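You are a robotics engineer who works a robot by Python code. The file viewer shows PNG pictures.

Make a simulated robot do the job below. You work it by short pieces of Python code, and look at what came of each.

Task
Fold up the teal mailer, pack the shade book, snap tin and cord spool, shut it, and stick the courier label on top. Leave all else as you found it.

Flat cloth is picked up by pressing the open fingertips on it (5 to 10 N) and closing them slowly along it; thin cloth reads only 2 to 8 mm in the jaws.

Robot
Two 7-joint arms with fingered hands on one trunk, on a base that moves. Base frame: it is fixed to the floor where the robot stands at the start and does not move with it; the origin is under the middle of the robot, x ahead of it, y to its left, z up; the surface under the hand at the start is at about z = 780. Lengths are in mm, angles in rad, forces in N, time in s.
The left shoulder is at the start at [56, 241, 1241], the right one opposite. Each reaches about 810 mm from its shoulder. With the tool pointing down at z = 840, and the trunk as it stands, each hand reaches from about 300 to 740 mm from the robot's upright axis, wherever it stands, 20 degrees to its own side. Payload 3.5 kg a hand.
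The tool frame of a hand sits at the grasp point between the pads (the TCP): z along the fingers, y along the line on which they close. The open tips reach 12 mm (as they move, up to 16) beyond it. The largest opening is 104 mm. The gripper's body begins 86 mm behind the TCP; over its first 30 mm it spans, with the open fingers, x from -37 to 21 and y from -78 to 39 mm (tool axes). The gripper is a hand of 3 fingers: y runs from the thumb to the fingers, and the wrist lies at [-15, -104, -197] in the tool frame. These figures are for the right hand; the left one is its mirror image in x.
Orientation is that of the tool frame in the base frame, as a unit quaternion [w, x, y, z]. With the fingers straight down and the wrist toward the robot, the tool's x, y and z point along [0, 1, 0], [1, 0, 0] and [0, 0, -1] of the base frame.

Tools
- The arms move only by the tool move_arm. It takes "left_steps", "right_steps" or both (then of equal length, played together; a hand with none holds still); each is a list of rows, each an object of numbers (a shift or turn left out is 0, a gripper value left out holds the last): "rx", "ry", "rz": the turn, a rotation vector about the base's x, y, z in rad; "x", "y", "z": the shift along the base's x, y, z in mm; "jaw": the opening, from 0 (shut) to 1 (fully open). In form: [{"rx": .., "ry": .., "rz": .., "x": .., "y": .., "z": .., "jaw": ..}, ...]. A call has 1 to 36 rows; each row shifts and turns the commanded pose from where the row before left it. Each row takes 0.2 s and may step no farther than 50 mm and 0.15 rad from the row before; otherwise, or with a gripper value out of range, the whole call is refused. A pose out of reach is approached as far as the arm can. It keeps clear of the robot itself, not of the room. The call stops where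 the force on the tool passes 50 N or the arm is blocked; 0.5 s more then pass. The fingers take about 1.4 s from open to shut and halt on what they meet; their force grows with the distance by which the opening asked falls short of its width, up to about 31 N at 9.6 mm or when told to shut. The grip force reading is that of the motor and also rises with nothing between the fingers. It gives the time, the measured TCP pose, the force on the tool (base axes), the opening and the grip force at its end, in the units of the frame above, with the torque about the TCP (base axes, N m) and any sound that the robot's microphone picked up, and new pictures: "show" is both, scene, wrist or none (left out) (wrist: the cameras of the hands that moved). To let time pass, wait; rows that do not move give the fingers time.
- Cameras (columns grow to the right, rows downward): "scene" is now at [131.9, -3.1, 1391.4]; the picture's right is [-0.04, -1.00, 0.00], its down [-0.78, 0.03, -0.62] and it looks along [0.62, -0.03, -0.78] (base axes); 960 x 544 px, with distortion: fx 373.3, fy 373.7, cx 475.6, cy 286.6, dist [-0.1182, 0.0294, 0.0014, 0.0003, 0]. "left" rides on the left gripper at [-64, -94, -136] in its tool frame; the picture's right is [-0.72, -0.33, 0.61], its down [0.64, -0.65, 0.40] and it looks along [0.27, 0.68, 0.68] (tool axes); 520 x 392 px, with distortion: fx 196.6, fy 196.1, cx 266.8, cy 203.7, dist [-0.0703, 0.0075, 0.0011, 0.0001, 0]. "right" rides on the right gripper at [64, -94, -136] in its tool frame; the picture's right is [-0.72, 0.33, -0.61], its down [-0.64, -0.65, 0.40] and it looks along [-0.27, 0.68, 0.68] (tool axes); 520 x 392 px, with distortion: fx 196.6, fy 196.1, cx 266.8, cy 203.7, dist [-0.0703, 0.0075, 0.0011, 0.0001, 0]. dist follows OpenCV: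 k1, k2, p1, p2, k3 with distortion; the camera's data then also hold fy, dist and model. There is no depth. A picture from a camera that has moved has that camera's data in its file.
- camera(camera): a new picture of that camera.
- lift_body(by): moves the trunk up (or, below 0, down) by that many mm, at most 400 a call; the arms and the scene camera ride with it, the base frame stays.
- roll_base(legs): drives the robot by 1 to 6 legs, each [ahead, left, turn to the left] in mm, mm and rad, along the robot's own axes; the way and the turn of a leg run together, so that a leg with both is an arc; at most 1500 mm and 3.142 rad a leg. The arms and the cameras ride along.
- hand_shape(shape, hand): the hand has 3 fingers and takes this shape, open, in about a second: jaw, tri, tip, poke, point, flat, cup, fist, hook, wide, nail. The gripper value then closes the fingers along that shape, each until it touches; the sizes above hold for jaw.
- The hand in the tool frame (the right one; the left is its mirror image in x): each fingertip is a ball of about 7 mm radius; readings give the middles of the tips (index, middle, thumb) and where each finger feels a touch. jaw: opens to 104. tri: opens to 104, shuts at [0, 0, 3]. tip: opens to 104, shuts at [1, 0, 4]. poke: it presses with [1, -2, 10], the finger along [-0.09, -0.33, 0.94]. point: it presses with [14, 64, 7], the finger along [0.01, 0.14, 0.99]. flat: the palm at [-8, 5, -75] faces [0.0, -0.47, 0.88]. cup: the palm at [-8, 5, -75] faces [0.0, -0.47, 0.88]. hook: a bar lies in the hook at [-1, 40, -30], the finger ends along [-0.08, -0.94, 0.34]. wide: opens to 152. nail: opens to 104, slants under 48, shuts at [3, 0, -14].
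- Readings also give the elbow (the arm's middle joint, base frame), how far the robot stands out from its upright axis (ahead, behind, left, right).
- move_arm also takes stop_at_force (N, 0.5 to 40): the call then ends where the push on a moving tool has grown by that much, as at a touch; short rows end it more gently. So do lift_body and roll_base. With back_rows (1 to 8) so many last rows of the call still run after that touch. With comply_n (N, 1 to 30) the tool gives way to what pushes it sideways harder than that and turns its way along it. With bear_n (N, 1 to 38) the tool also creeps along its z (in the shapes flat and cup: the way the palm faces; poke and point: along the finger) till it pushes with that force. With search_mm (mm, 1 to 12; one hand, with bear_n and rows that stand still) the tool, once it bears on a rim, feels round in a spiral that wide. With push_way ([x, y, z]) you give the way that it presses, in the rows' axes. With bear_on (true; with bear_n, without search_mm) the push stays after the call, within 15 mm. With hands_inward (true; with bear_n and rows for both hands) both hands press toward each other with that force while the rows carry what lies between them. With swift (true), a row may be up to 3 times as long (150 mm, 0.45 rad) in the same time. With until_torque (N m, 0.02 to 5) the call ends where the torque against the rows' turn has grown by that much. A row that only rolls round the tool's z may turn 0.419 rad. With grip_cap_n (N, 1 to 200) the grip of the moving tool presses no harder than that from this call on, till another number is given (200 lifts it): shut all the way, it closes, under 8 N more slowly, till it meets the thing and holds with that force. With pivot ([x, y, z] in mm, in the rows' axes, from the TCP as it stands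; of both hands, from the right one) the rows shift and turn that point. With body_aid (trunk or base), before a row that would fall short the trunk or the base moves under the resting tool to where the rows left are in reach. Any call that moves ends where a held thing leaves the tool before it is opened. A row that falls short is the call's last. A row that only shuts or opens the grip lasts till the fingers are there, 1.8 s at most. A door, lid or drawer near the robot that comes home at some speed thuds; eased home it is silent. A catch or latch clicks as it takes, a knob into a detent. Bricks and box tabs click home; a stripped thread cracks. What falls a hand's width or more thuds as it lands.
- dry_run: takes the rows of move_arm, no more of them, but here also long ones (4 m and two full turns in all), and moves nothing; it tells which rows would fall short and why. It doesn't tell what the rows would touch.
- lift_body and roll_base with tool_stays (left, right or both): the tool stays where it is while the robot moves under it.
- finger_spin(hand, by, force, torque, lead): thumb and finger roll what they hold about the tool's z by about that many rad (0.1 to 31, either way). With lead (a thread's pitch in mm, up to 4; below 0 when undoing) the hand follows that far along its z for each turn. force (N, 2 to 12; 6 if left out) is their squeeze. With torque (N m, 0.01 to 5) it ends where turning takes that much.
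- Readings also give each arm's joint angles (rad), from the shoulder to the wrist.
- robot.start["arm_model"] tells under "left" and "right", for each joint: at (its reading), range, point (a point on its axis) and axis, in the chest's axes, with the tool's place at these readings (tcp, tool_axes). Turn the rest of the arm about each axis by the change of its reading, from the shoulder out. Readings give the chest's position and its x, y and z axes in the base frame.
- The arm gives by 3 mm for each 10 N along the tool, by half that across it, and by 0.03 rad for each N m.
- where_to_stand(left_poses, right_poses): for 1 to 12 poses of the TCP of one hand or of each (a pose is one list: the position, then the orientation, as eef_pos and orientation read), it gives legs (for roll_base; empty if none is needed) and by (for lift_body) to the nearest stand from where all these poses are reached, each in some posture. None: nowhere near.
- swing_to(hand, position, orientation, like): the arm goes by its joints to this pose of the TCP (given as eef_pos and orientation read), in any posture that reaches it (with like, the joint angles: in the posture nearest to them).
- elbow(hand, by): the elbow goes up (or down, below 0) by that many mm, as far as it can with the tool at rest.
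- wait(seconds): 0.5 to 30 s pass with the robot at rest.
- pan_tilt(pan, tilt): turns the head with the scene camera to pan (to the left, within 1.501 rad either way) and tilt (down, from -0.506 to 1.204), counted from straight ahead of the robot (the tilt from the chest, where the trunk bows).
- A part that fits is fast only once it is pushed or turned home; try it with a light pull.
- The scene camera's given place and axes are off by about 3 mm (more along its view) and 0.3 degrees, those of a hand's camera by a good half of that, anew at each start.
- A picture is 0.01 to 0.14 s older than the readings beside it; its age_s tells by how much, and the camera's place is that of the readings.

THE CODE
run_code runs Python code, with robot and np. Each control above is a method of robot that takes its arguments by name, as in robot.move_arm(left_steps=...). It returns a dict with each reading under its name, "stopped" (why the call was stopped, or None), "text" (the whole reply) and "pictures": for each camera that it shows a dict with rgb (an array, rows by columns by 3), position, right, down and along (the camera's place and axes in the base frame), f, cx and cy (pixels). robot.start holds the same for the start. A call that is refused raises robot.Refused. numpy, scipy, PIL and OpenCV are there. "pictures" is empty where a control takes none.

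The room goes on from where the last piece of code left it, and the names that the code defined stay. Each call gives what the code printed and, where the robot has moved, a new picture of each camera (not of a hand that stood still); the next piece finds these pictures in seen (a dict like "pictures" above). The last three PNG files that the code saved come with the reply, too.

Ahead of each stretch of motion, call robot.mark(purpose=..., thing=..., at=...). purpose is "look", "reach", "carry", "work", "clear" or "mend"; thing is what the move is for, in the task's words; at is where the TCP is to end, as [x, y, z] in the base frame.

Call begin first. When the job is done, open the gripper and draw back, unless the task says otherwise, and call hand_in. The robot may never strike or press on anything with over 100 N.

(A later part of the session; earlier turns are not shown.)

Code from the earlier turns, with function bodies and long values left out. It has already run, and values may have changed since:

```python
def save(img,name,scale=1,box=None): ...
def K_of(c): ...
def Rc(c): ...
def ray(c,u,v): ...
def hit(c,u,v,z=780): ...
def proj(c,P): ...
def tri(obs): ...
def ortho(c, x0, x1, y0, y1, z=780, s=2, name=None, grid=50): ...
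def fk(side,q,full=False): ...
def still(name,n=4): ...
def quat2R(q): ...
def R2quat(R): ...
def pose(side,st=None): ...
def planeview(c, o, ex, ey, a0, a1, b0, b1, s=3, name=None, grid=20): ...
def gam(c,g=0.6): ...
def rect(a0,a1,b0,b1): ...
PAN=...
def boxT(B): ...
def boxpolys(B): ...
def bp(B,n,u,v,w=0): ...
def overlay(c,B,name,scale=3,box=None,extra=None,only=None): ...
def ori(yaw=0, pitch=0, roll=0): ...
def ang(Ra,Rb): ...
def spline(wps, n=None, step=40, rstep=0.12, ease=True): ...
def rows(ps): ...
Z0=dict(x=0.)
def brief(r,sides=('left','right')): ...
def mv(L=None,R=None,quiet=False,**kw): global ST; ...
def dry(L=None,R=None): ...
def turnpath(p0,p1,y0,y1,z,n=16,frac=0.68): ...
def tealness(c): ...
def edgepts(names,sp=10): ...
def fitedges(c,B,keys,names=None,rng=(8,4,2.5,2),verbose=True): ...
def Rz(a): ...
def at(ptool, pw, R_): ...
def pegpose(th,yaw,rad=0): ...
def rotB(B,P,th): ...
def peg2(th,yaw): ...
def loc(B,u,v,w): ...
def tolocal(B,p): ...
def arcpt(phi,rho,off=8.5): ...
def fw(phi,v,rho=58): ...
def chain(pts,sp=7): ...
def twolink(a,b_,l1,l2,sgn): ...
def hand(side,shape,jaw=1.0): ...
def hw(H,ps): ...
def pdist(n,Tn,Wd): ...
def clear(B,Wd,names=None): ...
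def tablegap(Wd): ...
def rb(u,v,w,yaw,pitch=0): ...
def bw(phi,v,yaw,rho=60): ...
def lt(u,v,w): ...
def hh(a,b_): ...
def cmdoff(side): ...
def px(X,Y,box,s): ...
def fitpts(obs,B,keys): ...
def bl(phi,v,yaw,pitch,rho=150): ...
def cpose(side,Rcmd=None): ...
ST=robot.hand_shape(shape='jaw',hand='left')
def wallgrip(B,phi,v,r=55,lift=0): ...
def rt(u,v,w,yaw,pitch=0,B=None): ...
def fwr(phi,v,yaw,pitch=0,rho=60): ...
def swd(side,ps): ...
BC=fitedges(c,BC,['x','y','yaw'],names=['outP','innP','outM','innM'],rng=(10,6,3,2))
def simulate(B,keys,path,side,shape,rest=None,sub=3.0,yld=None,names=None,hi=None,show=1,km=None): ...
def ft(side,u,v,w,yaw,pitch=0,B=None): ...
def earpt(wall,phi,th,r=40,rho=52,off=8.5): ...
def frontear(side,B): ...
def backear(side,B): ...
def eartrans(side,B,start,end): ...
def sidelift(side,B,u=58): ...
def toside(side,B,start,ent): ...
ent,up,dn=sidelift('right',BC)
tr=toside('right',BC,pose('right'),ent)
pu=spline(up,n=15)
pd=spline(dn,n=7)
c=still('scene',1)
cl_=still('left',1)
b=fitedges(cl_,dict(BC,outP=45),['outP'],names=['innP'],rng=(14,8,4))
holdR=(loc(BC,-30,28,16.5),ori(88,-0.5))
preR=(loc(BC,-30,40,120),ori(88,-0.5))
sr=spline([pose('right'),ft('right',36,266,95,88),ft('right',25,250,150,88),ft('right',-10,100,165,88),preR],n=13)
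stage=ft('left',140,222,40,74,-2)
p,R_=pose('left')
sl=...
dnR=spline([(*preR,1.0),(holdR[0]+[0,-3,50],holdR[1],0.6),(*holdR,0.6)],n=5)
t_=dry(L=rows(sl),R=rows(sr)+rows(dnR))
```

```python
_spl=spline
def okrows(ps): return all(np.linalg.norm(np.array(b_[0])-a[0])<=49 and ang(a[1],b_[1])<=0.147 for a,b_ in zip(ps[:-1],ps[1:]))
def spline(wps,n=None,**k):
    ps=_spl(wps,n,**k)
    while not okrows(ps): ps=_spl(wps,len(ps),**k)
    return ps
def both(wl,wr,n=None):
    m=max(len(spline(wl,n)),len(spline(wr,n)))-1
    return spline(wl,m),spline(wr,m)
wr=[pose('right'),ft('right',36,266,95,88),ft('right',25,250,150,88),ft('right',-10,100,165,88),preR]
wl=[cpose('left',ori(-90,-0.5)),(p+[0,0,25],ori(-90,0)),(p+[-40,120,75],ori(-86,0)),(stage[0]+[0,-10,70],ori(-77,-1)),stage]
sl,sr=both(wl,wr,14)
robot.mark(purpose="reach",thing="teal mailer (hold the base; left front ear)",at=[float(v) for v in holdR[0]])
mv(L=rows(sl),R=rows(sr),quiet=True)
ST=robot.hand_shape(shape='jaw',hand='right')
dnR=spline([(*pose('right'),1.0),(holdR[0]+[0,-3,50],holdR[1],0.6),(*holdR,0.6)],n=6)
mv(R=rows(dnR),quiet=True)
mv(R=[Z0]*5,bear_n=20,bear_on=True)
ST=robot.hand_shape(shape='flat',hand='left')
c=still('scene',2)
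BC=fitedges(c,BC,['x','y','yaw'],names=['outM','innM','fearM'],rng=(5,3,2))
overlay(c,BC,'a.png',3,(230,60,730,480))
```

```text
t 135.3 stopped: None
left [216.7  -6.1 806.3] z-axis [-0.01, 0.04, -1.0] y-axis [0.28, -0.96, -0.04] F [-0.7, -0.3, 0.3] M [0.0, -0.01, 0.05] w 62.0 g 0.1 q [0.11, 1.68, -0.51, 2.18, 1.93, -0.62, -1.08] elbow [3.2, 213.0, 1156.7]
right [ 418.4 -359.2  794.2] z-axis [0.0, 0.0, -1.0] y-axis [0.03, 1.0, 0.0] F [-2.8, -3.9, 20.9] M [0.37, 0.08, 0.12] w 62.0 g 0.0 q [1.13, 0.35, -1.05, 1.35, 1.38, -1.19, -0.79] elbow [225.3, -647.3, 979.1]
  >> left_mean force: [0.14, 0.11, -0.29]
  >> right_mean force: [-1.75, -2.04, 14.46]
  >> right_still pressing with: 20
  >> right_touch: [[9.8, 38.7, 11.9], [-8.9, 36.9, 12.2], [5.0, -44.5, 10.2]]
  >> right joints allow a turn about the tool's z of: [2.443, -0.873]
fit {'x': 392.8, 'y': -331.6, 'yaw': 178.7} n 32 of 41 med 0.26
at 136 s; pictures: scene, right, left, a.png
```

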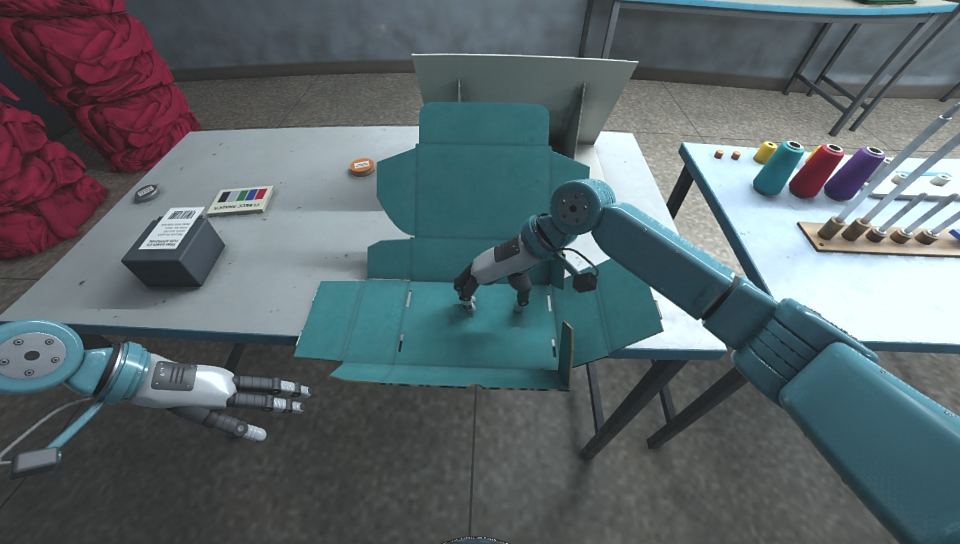

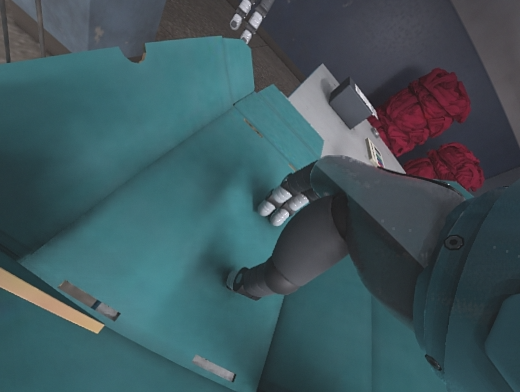

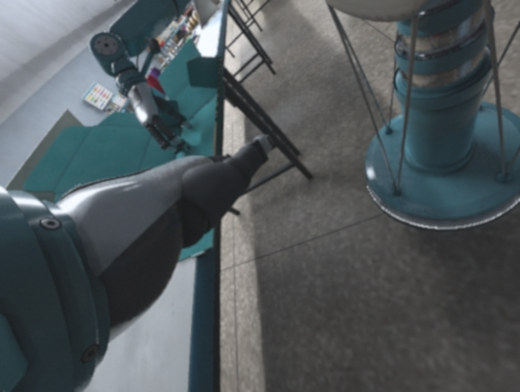

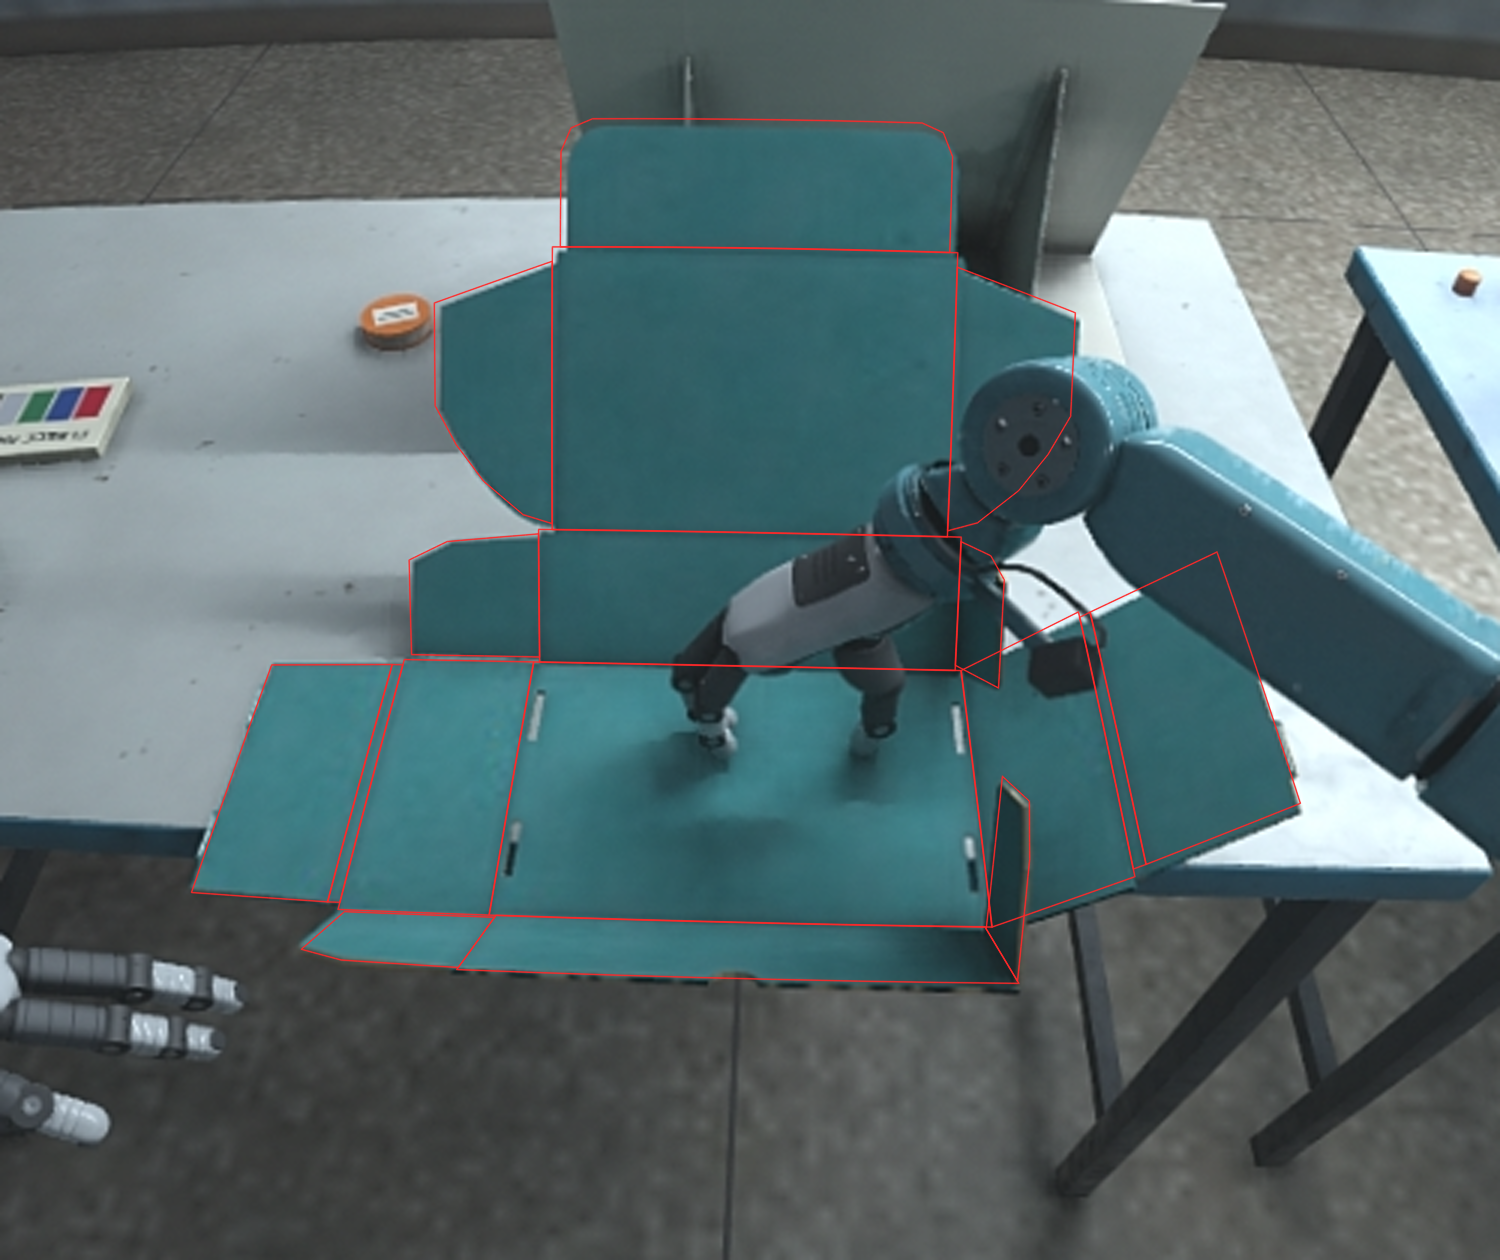

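```python
BC.update(x=390.5,y=-331.8,yaw=178.1,back=47,front=44,outP=41)
feL=frontear('left',BC); pfL=spline([pose('left')]+feL,n=18)
def backear(side,B,y0=76):
    E=lambda phi,th,yaw,pitch,**k: ft(side,*earpt('back',phi,th,**k),yaw,pitch,B)
    return [ft(side,-143,214,20,y0,0,B),ft(side,-141,172,19,y0,0,B),E(64,0,y0+2,0,rho=50,r=38,off=20),E(77,22,75,0,r=38),E(72,58,74,0),E(60,97,72,-3),E(48,132,68,-8,r=40),E(40,168,64,-12,r=38)]
for y0 in (76,72,68):
    beL=backear('left',BC,y0); print(y0,swd('left',beL[0]))
beL=backear('left',BC,70); pbL=spline(beL,n=18)
def eartrans(side,B,start,end,y0=76):
    return spline([start,ft(side,62,88,72,92,-24,B),ft(side,30,128,100,86,-14,B),ft(side,-50,215,85,78,-4,B),ft(side,-128,230,36,y0,0,B),end],n=13)
trL=eartrans('left',BC,pfL[-1],beL[0],70)
print([swd('left',q) for q in trL],[round(min(clear(dict(BC,fearM=85),hw(hand('left','flat'),q),['back','bearM','dustM','fearM','innM']).values())) for q in trL])
Bs,rs=simulate(dict(BC,fearM=85),['back','bearM','dustM'],pbL,'left','flat',rest={'back':62},yld={'bearM':22},km={'bearM':3.5,'dustM':4},names=['back','bearP','dustP','lid','tuck','dustM','bearM'],show=2)
Bs,rs=simulate(BC,['front','fearM'],pfL,'left','flat',rest={'front':50},yld={'fearM':22},km={'fearM':3.5},show=3)
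Wr=hw(hand('right','jaw',.6),pose('right'))
print(min(hh(Wr,hw(hand('left','flat'),q)) for q in pbL+pfL))
t_=dry(L=rows(pfL)+rows(trL)+rows(pbL[:4]))
```

```text
76 571
72 557
68 543
[346, 355, 369, 376, 383, 396, 416, 440, 465, 485, 507, 528, 544, 550] [9, 8, 4, 0, 4, 26, 52, 78, 80, 61, 35, 21, 22, 15]
2 {'back': 50, 'bearM': 2, 'dustM': 0} [('bearM', 14)] table 14 swd 541
4 {'back': 55, 'bearM': 10, 'dustM': 0} [('bearM', 16)] table 15 swd 532
6 {'back': 60, 'bearM': 28, 'dustM': 0} [('bearM', 14)] table 25 swd 508
8 {'back': 53, 'bearM': 47, 'dustM': 0} [('bearM', 12)] table 36 swd 485
10 {'back': 47, 'bearM': 65, 'dustM': 0} [('bearM', 12)] table 45 swd 458
12 {'back': 48, 'bearM': 89, 'dustM': 0} [('bearM', 0)] table 54 swd 441
14 {'back': 41, 'bearM': 113, 'dustM': 0} [('bearM', 0)] table 56 swd 437
16 {'back': 34, 'bearM': 137, 'dustM': 0} [('bearM', 0)] table 49 swd 446
18 {'back': 28, 'bearM': 160, 'dustM': 0} [('bearM', 0)] table 34 swd 459
3 {'front': 49, 'fearM': 0} [] table 96 swd 321
6 {'front': 61, 'fearM': 18} [('fearM', 0)] table 60 swd 353
9 {'front': 55, 'fearM': 57} [('fearM', 0)] table 48 swd 378
12 {'front': 49, 'fearM': 88} [('fearM', 0)] table 57 swd 377
15 {'front': 42, 'fearM': 120} [('fearM', 0)] table 64 swd 364
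18 {'front': 32, 'fearM': 162} [('fearM', 0)] table 67 swd 346
37
DRY: every row is in reach
left fingertips at the last pose, as now bent (base frame): [[514.0, -156.0, 799.0], [538.0, -157.0, 793.0], [468.0, -133.0, 827.0]]
at 136 s; pictures: scene
```

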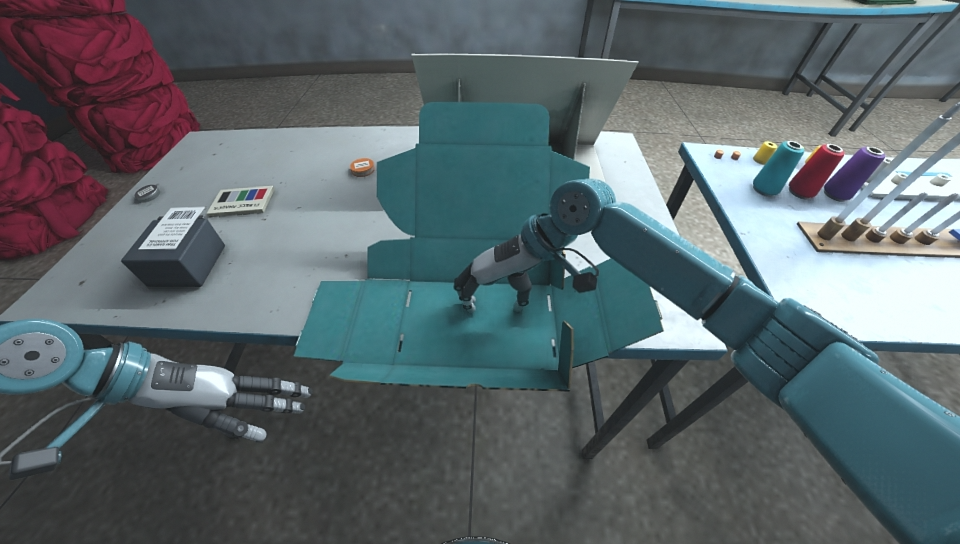

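```python
import inspect
print(BC)
print(pose('left')[0], pose('right')[0])
print(len(pfL), len(trL), len(pbL))
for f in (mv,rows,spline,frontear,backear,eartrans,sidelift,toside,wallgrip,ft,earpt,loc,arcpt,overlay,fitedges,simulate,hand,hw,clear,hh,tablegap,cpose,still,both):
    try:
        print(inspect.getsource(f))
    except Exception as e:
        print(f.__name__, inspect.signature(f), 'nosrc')
```

```text
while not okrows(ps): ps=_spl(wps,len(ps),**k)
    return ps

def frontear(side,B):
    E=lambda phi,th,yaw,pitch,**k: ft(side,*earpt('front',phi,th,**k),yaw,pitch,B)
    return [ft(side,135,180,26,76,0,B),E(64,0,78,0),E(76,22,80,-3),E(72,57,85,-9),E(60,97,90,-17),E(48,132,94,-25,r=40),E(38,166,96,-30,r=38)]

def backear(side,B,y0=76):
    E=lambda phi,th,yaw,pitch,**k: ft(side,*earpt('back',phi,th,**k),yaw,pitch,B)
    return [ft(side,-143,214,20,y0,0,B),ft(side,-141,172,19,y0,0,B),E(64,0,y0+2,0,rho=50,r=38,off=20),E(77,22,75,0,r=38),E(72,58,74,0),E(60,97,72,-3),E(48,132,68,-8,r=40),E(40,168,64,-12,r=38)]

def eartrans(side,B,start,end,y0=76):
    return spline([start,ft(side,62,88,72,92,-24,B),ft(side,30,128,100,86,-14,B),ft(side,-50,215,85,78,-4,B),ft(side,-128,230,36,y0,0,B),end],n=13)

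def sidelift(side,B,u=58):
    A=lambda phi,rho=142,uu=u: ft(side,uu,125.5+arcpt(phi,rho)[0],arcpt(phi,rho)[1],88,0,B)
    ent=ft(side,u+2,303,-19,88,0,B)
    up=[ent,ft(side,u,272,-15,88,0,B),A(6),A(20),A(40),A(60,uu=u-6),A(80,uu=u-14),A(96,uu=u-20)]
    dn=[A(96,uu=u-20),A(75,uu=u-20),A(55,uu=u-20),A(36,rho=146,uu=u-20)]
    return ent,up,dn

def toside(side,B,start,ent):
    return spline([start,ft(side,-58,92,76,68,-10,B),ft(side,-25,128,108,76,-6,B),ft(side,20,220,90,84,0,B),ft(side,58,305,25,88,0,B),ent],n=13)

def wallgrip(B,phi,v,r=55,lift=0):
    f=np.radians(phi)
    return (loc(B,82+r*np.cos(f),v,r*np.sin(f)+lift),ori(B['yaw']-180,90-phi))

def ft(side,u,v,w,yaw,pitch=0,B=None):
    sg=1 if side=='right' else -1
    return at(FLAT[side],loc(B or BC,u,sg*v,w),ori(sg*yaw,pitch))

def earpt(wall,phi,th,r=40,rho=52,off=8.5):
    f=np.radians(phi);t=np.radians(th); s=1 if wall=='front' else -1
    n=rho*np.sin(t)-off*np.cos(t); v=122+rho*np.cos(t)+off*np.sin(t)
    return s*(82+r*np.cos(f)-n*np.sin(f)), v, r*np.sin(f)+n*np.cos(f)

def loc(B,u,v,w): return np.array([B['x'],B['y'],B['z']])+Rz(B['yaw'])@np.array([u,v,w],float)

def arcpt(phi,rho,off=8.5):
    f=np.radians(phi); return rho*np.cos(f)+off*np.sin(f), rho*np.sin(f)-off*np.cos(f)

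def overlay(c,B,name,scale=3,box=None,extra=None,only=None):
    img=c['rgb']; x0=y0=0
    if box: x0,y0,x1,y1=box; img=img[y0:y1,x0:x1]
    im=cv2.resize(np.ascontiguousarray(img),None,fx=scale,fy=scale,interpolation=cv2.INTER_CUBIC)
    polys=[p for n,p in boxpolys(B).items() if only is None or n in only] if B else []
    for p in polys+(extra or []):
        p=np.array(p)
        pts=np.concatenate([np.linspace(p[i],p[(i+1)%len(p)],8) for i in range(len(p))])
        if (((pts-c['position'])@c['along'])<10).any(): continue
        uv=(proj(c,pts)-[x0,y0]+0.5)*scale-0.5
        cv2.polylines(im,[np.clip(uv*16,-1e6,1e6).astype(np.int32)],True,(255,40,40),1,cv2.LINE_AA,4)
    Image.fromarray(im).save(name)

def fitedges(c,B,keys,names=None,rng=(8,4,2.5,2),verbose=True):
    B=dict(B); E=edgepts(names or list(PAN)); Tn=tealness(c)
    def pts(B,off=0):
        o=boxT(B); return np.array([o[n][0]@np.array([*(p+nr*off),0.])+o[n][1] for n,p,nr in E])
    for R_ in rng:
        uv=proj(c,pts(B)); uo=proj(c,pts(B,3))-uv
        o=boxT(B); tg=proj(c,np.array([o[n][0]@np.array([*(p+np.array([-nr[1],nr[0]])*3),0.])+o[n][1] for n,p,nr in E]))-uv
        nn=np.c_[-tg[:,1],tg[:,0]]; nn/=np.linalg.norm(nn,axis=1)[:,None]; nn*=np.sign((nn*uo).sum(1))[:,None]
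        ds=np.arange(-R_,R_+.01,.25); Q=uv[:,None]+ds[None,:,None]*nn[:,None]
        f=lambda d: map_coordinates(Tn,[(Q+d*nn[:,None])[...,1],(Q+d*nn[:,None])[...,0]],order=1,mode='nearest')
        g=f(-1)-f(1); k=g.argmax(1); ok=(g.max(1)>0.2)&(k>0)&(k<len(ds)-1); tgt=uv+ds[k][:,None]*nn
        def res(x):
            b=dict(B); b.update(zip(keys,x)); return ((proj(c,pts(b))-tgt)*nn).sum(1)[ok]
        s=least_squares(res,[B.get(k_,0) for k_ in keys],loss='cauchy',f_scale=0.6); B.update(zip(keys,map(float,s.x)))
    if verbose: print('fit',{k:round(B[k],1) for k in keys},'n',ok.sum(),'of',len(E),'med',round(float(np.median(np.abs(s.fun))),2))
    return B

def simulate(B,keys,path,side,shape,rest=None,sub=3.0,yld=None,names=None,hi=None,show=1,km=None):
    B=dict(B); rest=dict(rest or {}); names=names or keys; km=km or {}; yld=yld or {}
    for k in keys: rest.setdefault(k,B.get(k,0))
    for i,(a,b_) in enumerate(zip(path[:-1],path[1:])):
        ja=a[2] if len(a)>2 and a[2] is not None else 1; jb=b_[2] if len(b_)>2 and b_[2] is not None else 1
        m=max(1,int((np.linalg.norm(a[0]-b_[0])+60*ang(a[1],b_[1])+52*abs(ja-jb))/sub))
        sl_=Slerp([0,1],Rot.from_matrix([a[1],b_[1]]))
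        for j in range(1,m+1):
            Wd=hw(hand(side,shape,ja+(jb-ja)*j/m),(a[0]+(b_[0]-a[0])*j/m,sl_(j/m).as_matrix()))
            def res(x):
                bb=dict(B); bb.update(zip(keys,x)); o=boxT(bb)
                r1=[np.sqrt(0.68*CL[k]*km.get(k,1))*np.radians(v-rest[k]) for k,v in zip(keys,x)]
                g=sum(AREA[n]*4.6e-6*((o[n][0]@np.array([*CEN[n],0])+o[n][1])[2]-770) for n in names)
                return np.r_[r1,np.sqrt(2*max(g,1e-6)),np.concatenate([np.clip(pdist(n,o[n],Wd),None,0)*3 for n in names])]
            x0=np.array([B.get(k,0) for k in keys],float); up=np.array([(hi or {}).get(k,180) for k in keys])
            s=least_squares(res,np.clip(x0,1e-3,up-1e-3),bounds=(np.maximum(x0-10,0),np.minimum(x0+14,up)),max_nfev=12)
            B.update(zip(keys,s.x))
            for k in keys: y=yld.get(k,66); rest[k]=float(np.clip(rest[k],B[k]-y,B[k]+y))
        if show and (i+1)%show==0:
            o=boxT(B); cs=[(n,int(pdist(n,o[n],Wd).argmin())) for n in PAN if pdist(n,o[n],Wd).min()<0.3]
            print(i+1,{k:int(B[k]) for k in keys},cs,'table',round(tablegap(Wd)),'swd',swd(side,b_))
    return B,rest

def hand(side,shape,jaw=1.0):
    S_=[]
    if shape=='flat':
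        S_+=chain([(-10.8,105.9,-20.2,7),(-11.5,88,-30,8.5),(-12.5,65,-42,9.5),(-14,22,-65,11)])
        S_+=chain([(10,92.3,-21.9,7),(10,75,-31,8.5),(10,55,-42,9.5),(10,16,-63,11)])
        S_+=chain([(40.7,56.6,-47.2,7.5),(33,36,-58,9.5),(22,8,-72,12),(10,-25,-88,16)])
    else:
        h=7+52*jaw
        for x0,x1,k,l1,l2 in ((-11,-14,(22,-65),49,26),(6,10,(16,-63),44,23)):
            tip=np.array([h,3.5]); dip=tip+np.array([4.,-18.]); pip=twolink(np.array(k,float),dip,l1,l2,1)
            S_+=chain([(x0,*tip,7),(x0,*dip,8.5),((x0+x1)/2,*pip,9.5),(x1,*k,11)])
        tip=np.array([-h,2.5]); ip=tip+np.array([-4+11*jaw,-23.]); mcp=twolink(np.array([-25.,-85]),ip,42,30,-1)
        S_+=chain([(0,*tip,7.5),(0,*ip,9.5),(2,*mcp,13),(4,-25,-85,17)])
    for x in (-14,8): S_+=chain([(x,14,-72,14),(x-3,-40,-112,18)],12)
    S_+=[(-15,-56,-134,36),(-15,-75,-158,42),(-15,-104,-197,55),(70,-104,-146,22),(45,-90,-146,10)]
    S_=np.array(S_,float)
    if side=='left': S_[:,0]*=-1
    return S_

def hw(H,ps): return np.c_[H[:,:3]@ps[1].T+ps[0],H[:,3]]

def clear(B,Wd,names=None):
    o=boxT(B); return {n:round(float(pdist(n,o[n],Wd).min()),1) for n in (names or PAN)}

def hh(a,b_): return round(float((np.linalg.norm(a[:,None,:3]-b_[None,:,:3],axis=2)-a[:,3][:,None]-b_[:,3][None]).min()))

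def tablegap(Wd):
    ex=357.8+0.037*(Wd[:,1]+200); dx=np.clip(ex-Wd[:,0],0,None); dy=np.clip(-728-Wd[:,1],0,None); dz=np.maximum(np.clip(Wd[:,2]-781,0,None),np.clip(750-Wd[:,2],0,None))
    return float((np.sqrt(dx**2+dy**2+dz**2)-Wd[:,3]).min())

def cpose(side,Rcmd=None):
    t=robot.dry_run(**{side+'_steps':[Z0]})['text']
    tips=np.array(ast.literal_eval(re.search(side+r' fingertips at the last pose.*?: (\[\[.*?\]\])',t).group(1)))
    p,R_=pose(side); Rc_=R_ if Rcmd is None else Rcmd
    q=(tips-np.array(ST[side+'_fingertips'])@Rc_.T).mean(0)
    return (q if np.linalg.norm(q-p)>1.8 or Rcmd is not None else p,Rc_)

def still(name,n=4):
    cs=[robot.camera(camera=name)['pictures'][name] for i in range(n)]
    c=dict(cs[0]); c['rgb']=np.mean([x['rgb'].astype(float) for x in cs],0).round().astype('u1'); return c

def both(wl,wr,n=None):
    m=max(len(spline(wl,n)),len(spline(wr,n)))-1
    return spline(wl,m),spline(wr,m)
at 136 s; pictures: none, as the robot has not moved
```

```python
print(BC)
print(pose('left')[0], pose('right')[0])
print(len(pfL), len(trL), len(pbL))
print({k:v for k,v in PAN.items()})
c=still('scene'); overlay(c,BC,'s.png',scale=2,box=(200,100,800,544))
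```

```text
{'x': 390.5, 'y': -331.8, 'z': 782.6, 'yaw': 178.1, 'back': 47, 'lid': 0, 'front': 44, 'fearP': 87, 'bearP': 83, 'outP': 41}
[216.7  -6.2 806.7] [ 418.4 -359.7  794.2]
19 14 19
{'base': (None, None, None, [(-82, -125.5), (82, -125.5), (82, 125.5), (-82, 125.5)]), 'front': ('base', (82, 0), (0, -1), [(82, -122), (156.5, -122), (156.5, 122), (82, 122)]), 'back': ('base', (-82, 0), (0, 1), [(-159.6, -122), (-82, -122), (-82, 122), (-159.6, 122)]), 'lid': ('back', (-159.6, 0), (0, 1), [(-319, -114), (-159.6, -114), (-159.6, 114), (-319, 114)]), 'tuck': ('lid', (-319, 0), (0, 1), [(-319, -109.5), (-372, -109.5), (-385, -104), (-390, -92), (-390, 92), (-385, 104), (-372, 109.5), (-319, 109.5)]), 'fearP': ('front', (0, 122), (1, 0), [(85, 122), (85, 199), (140, 199), (151, 176), (154, 122)]), 'bearP': ('back', (0, 122), (1, 0), [(-85, 122), (-85, 199), (-141, 199), (-152, 176), (-157, 122)]), 'outP': ('base', (0, 125.5), (1, 0), [(-82, 125.5), (82, 125.5), (82, 203.5), (-82, 203.5)]), 'topP': ('outP', (0, 203.5), (1, 0), [(-78, 203.5), (78, 203.5), (78, 210), (-78, 210)]), 'innP': ('topP', (0, 210), (1, 0), [(-78, 210), (78, 210), (76, 284), (-76, 284)]), 'dustP': ('lid', (0, 114), (1, 0), [(-163, 114), (-168, 131), (-187, 154), (-208, 170), (-230, 182), (-288, 182), (-311, 114)]), 'fearM': ('front', (0, -122), (-1, 0), [(85, -122), (85, -199), (140, -199), (151, -176), (154, -122)]), 'bearM': ('back', (0, -122), (-1, 0), [(-85, -122), (-85, -199), (-141, -199), (-152, -176), (-157, -122)]), 'outM': ('base', (0, -125.5), (-1, 0), [(-82, -125.5), (82, -125.5), (82, -203.5), (-82, -203.5)]), 'topM': ('outM', (0, -203.5), (-1, 0), [(-78, -203.5), (78, -203.5), (78, -210), (-78, -210)]), 'innM': ('topM', (0, -210), (-1, 0), [(-78, -210), (78, -210), (76, -284), (-76, -284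)]), 'dustM': ('lid', (0, -114), (-1, 0), [(-163, -114), (-168, -131), (-187, -154), (-208, -170), (-230, -182), (-288, -182), (-311, -114)])}
at 136 s; pictures: s.png
```

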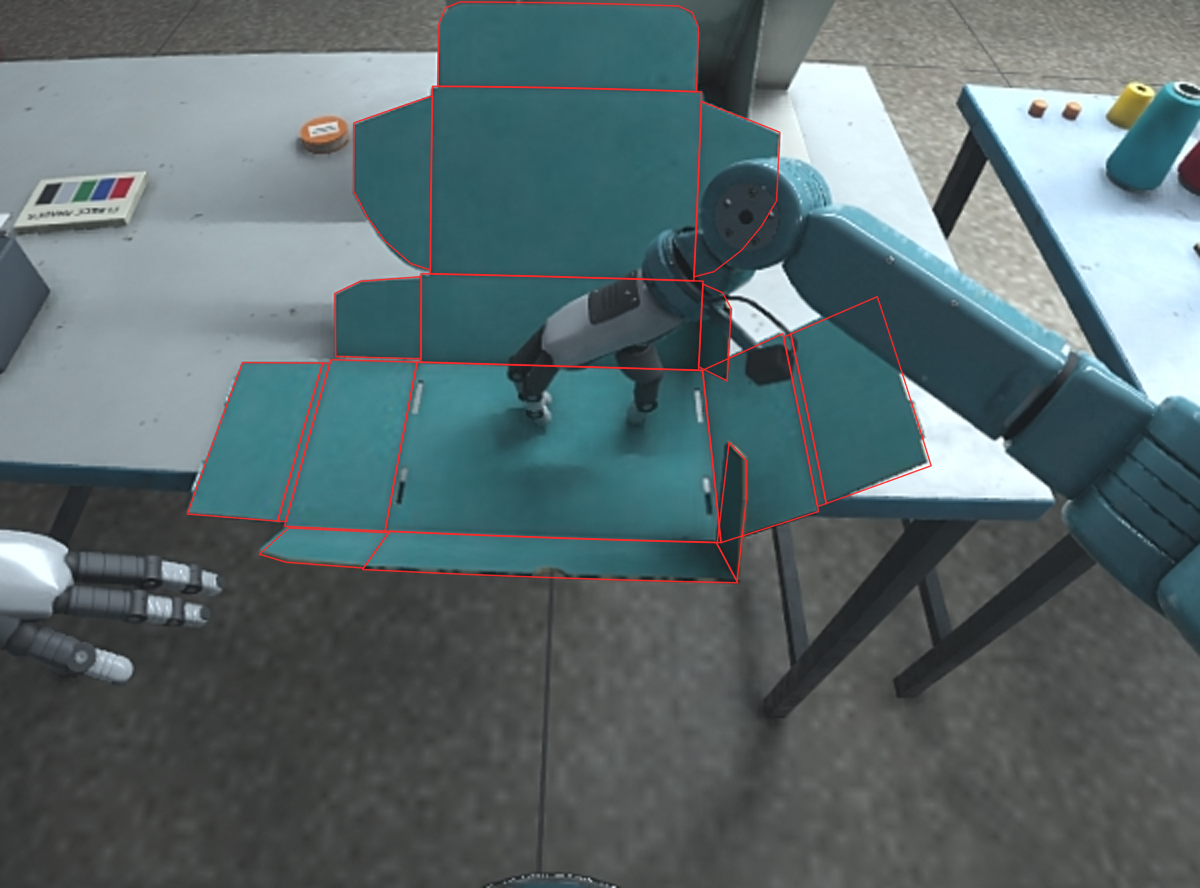

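```python
print(pfL[0][0], pose('left')[0], ang(pfL[0][1],pose('left')[1]))
robot.mark(purpose='work',thing='teal mailer left front ear',at=[float(x) for x in pfL[-1][0]])
r=mv(L=rows(pfL))
```

```text
[216.7  -6.2 806.7] [216.7  -6.2 806.7] 8.926943426989975e-18
t 140.5 stopped: None
left [ 294.1 -151.1  857. ] z-axis [0.05, 0.49, -0.87] y-axis [-0.09, -0.87, -0.49] F [1.2, 0.4, 0.1] M [-0.04, -0.01, 0.09] w 0.2 g 0.2 q [1.14, 0.68, -1.05, 2.07, 1.26, -1.76, -0.45] elbow [188.0, 79.1, 1008.4]
right [ 420.3 -359.7  793.9] z-axis [0.01, 0.0, -1.0] y-axis [0.03, 1.0, 0.0] F [-2.3, -4.4, 19.6] M [0.18, -0.09, 0.08] w 60.6 g 0.1 q [1.13, 0.35, -1.05, 1.35, 1.38, -1.19, -0.79] elbow [222.9, -650.7, 981.8]
  >> left_touch: [[-16.2, 104.8, -24.8], -, -]
  >> right_still pressing with: 20
  >> right_touch: [[8.5, 40.9, 11.2], [-7.7, 37.8, 11.7], [2.8, -43.0, 10.3]]
  >> left joints allow a turn about the tool's z of: [2.967, -1.222]
at 140 s; pictures: scene, left
```

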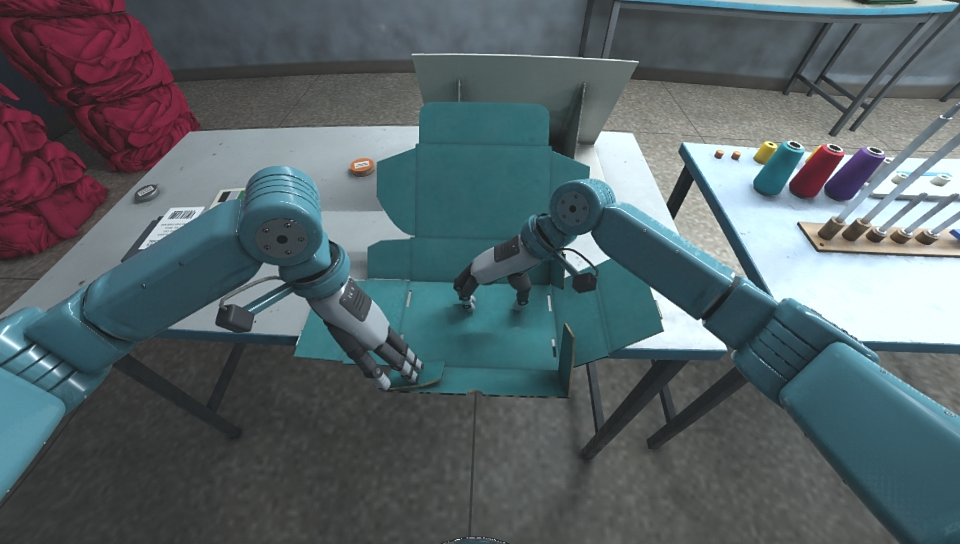

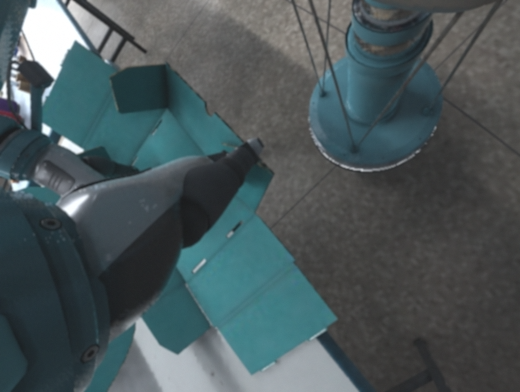

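```python
trL=eartrans('left',BC,pose('left'),beL[0],70)
robot.mark(purpose='reach',thing='teal mailer left back ear',at=[float(x) for x in trL[-1][0]])
r=mv(L=rows(trL))
c=still('scene'); 
B1=dict(BC); B1['fearM']=85
B1=fitedges(c,B1,['x','y','yaw','front','back','fearM'])
overlay(c,B1,'s.png',scale=2,box=(200,100,800,544))
```

```text
t 143.6 stopped: None
left [495.  -27.9 782.9] z-axis [-0.0, 0.0, -1.0] y-axis [0.33, -0.94, -0.0] F [0.6, 0.8, -0.8] M [0.02, 0.01, 0.01] w 0.2 g 0.0 q [1.12, 0.61, -0.73, 0.89, 1.52, -1.32, -1.26] elbow [194.5, 71.2, 1003.8]
right [ 420.3 -359.   795.4] z-axis [0.01, 0.0, -1.0] y-axis [0.03, 1.0, 0.0] F [-0.9, 0.9, 17.3] M [0.24, 0.0, 0.04] w 61.1 g 0.7 q [1.13, 0.35, -1.05, 1.35, 1.38, -1.19, -0.79] elbow [222.5, -650.0, 978.9]
  >> right_still pressing with: 20
  >> right_touch: [[9.7, 38.9, 12.1], [-8.9, 36.0, 11.6], [3.3, -43.3, 12.0]]
  >> left joints allow a turn about the tool's z of: [0.349, -3.316]
fit {'x': 390.7, 'y': -331.1, 'yaw': 178.3, 'front': 44.9, 'back': 45.3, 'fearM': 620.7} n 87 of 204 med 0.28
at 144 s; pictures: scene, left, s.png
```

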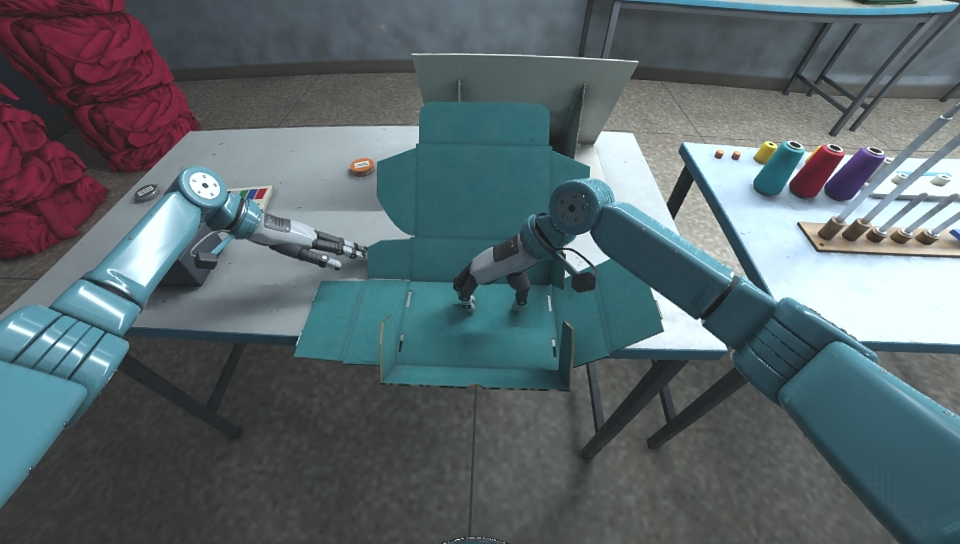

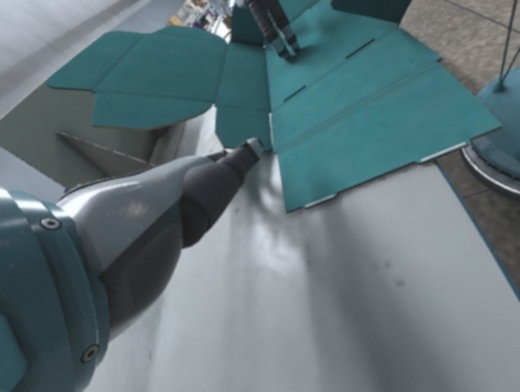

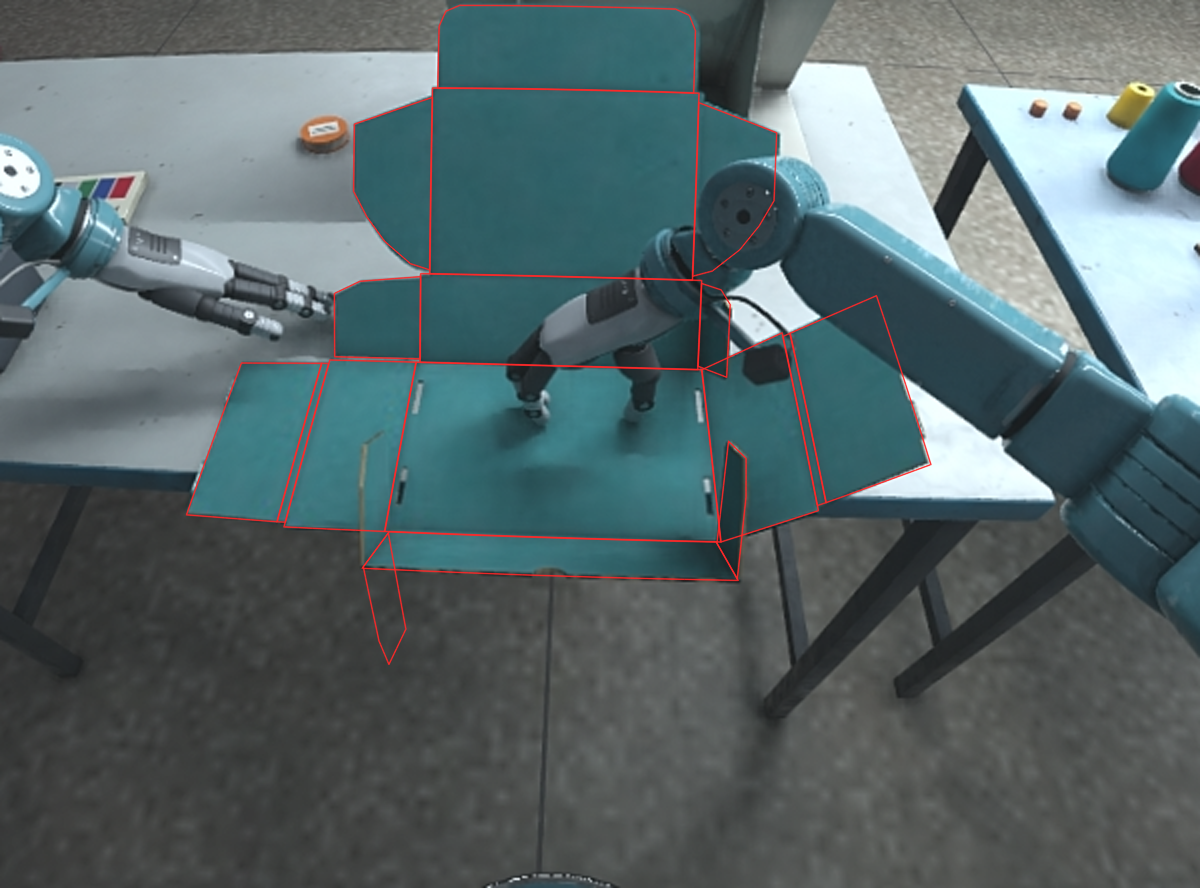

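```python
BC['fearM']=88
robot.mark(purpose='work',thing='teal mailer left back ear',at=[float(x) for x in pbL[-1][0]])
r=mv(L=rows([pose('left')]+pbL[1:]))
```

```text
t 148.3 stopped: None
left [ 434.  -169.8  823.7] z-axis [-0.09, 0.19, -0.98] y-axis [0.43, -0.88, -0.21] F [-1.1, -0.2, 1.4] M [-0.03, -0.05, -0.05] w 96.1 g 0.1 q [1.1, 0.57, -0.91, 1.54, 1.18, -1.39, -0.39] elbow [199.8, 55.5, 992.3]
right [ 420.4 -358.7  795.3] z-axis [0.01, 0.0, -1.0] y-axis [0.03, 1.0, 0.0] F [0.0, -0.8, 19.8] M [0.13, 0.0, 0.04] w 60.8 g 0.9 q [1.13, 0.35, -1.05, 1.35, 1.38, -1.19, -0.79] elbow [222.5, -650.0, 978.9]
  >> left_touch: [-, [15.0, 116.1, -20.7], -]
  >> right_still pressing with: 20
  >> right_touch: [[9.7, 38.9, 11.8], [-8.6, 37.8, 12.2], [4.0, -42.8, 12.2]]
  >> left joints allow a turn about the tool's z of: [1.222, -1.745]
at 148 s; pictures: scene, left
```

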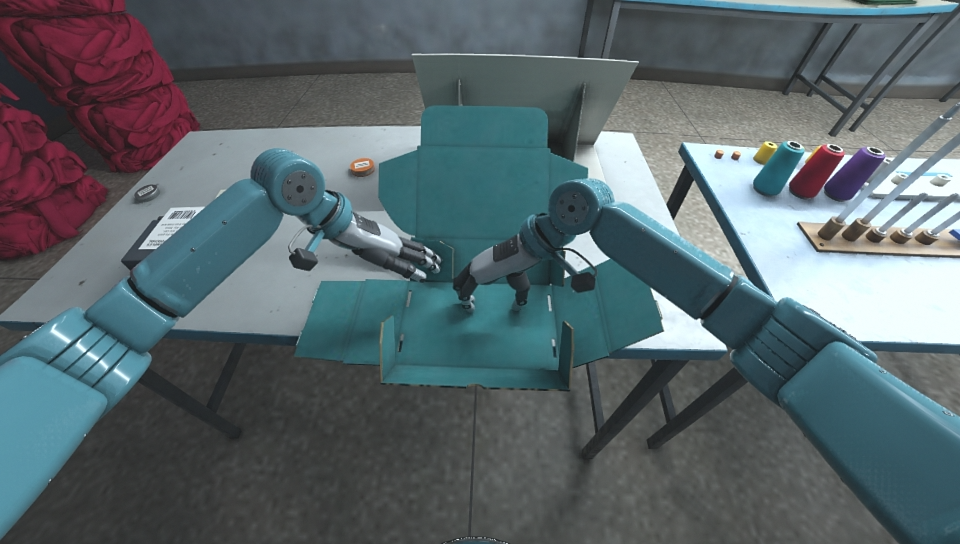

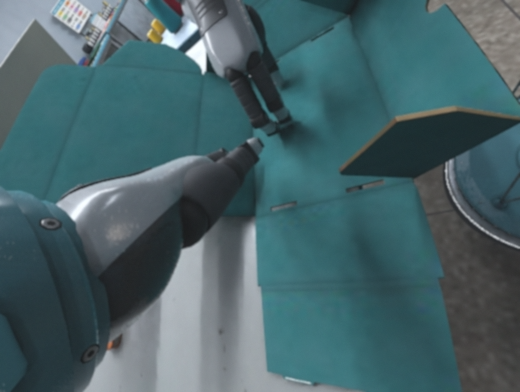

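```python
ent,up,dn=sidelift('left',BC)
tsL=toside('left',BC,pose('left'),ent)
B2=dict(BC); B2.update(bearM=168)
Bs,rs=simulate(B2,['back','bearM'],tsL,'left','flat',rest={'back':47,'bearM':100},names=['back','bearM','lid','tuck','dustM','dustP'],show=1)
B3=dict(BC); B3['bearM']=85
for p in tsL[2:]:
    W=hw(hand('left','flat'),p); cl=clear(B3,W); k=min(cl,key=cl.get); print(k,cl[k],round(tablegap(W)),swd('left',p))
upL=spline(up,n=15); dnL=spline(dn,n=7)
dry(L=rows(tsL)+rows(upL))
for p in upL:
    W=hw(hand('left','flat'),p); print(np.round(p[0]),round(tablegap(W)),swd('left',p),hh(W,hw(hand('right','jaw',0.6),pose('right'))))
```

```text
1 {'back': 24, 'bearM': 142} [('bearM', 0)] table 45 swd 445
2 {'back': 27, 'bearM': 120} [('bearM', 0)] table 66 swd 425
3 {'back': 28, 'bearM': 100} [] table 88 swd 414
4 {'back': 28, 'bearM': 100} [] table 103 swd 413
5 {'back': 28, 'bearM': 100} [] table 102 swd 415
6 {'back': 28, 'bearM': 100} [] table 96 swd 423
7 {'back': 28, 'bearM': 100} [] table 88 swd 434
8 {'back': 28, 'bearM': 100} [] table 77 swd 445
9 {'back': 28, 'bearM': 100} [] table 61 swd 458
10 {'back': 28, 'bearM': 100} [] table 44 swd 472
11 {'back': 28, 'bearM': 100} [] table 28 swd 483
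12 {'back': 28, 'bearM': 100} [] table 16 swd 491
13 {'back': 28, 'bearM': 100} [] table 15 swd 496
bearM 5.8 66 425
bearM 17.4 88 414
bearM 30.8 103 413
bearM 47.2 102 415
bearM 68.6 96 423
topM 84.5 88 434
innM 73.4 77 445
innM 58.0 61 458
innM 40.4 44 472
innM 25.1 28 483
innM 12.0 16 491
innM 18.4 15 496
DRY: every row is in reach
left fingertips at the last pose, as now bent (base frame): [[335.0, -203.0, 929.0], [358.0, -214.0, 926.0], [304.0, -165.0, 952.0]]
[326.  78. 743.] 15 496 279
[327.  65. 744.] 15 489 267
[327.  48. 747.] 14 479 250
[327.  44. 765.] 15 470 243
[327.  41. 785.] 25 461 237
[327.  37. 804.] 41 453 233
[326.  30. 823.] 59 444 227
[326.  20. 840.] 75 434 219
[326.   8. 856.] 90 425 211
[328.  -6. 870.] 104 418 201
[331. -22. 882.] 115 411 189
[333. -39. 891.] 124 405 177
[336. -57. 899.] 131 400 164
[339. -76. 902.] 135 396 151
[341. -96. 904.] 136 393 137
[ 342. -106.  905.] 137 391 130
at 148 s; pictures: scene
```

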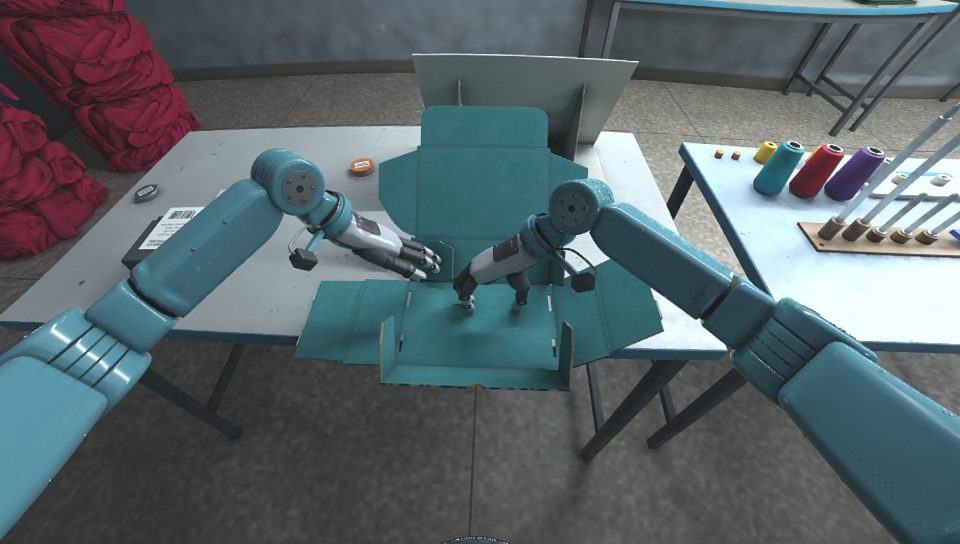

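```python
robot.mark(purpose='reach',thing='teal mailer left side wall',at=[float(x) for x in tsL[-1][0]])
r=mv(L=rows(tsL))
c=still('scene'); 
B1=dict(BC); B1['bearM']=85
B1=fitedges(c,B1,['x','y','yaw','front','back'])
overlay(c,B1,'s.png',scale=2,box=(200,100,800,544))
```

```text
t 151.6 stopped: None
left [326.6  78.4 743.8] z-axis [-0.0, 0.0, -1.0] y-axis [0.04, -1.0, -0.0] F [-0.5, -0.2, 0.4] M [-0.02, 0.01, 0.0] w 96.1 g 0.1 q [0.64, 1.07, -0.6, 1.31, 1.81, -1.37, -1.63] elbow [67.1, 164.2, 1007.1]
right [ 420.4 -358.7  795.3] z-axis [0.01, 0.0, -1.0] y-axis [0.03, 1.0, 0.0] F [-1.5, 1.2, 19.7] M [0.15, 0.03, 0.04] w 60.8 g 0.0 q [1.13, 0.35, -1.05, 1.35, 1.38, -1.19, -0.79] elbow [222.5, -650.0, 978.9]
  >> right_still pressing with: 20
  >> right_touch: [[10.3, 38.7, 12.3], [-7.7, 37.5, 12.0], [3.7, -42.6, 12.3]]
  >> left joints allow a turn about the tool's z of: [1.745, -0.873]
fit {'x': 391.2, 'y': -331.8, 'yaw': 178.4, 'front': 44.8, 'back': 42.4} n 91 of 204 med 0.34
at 152 s; pictures: scene, left, s.png
```

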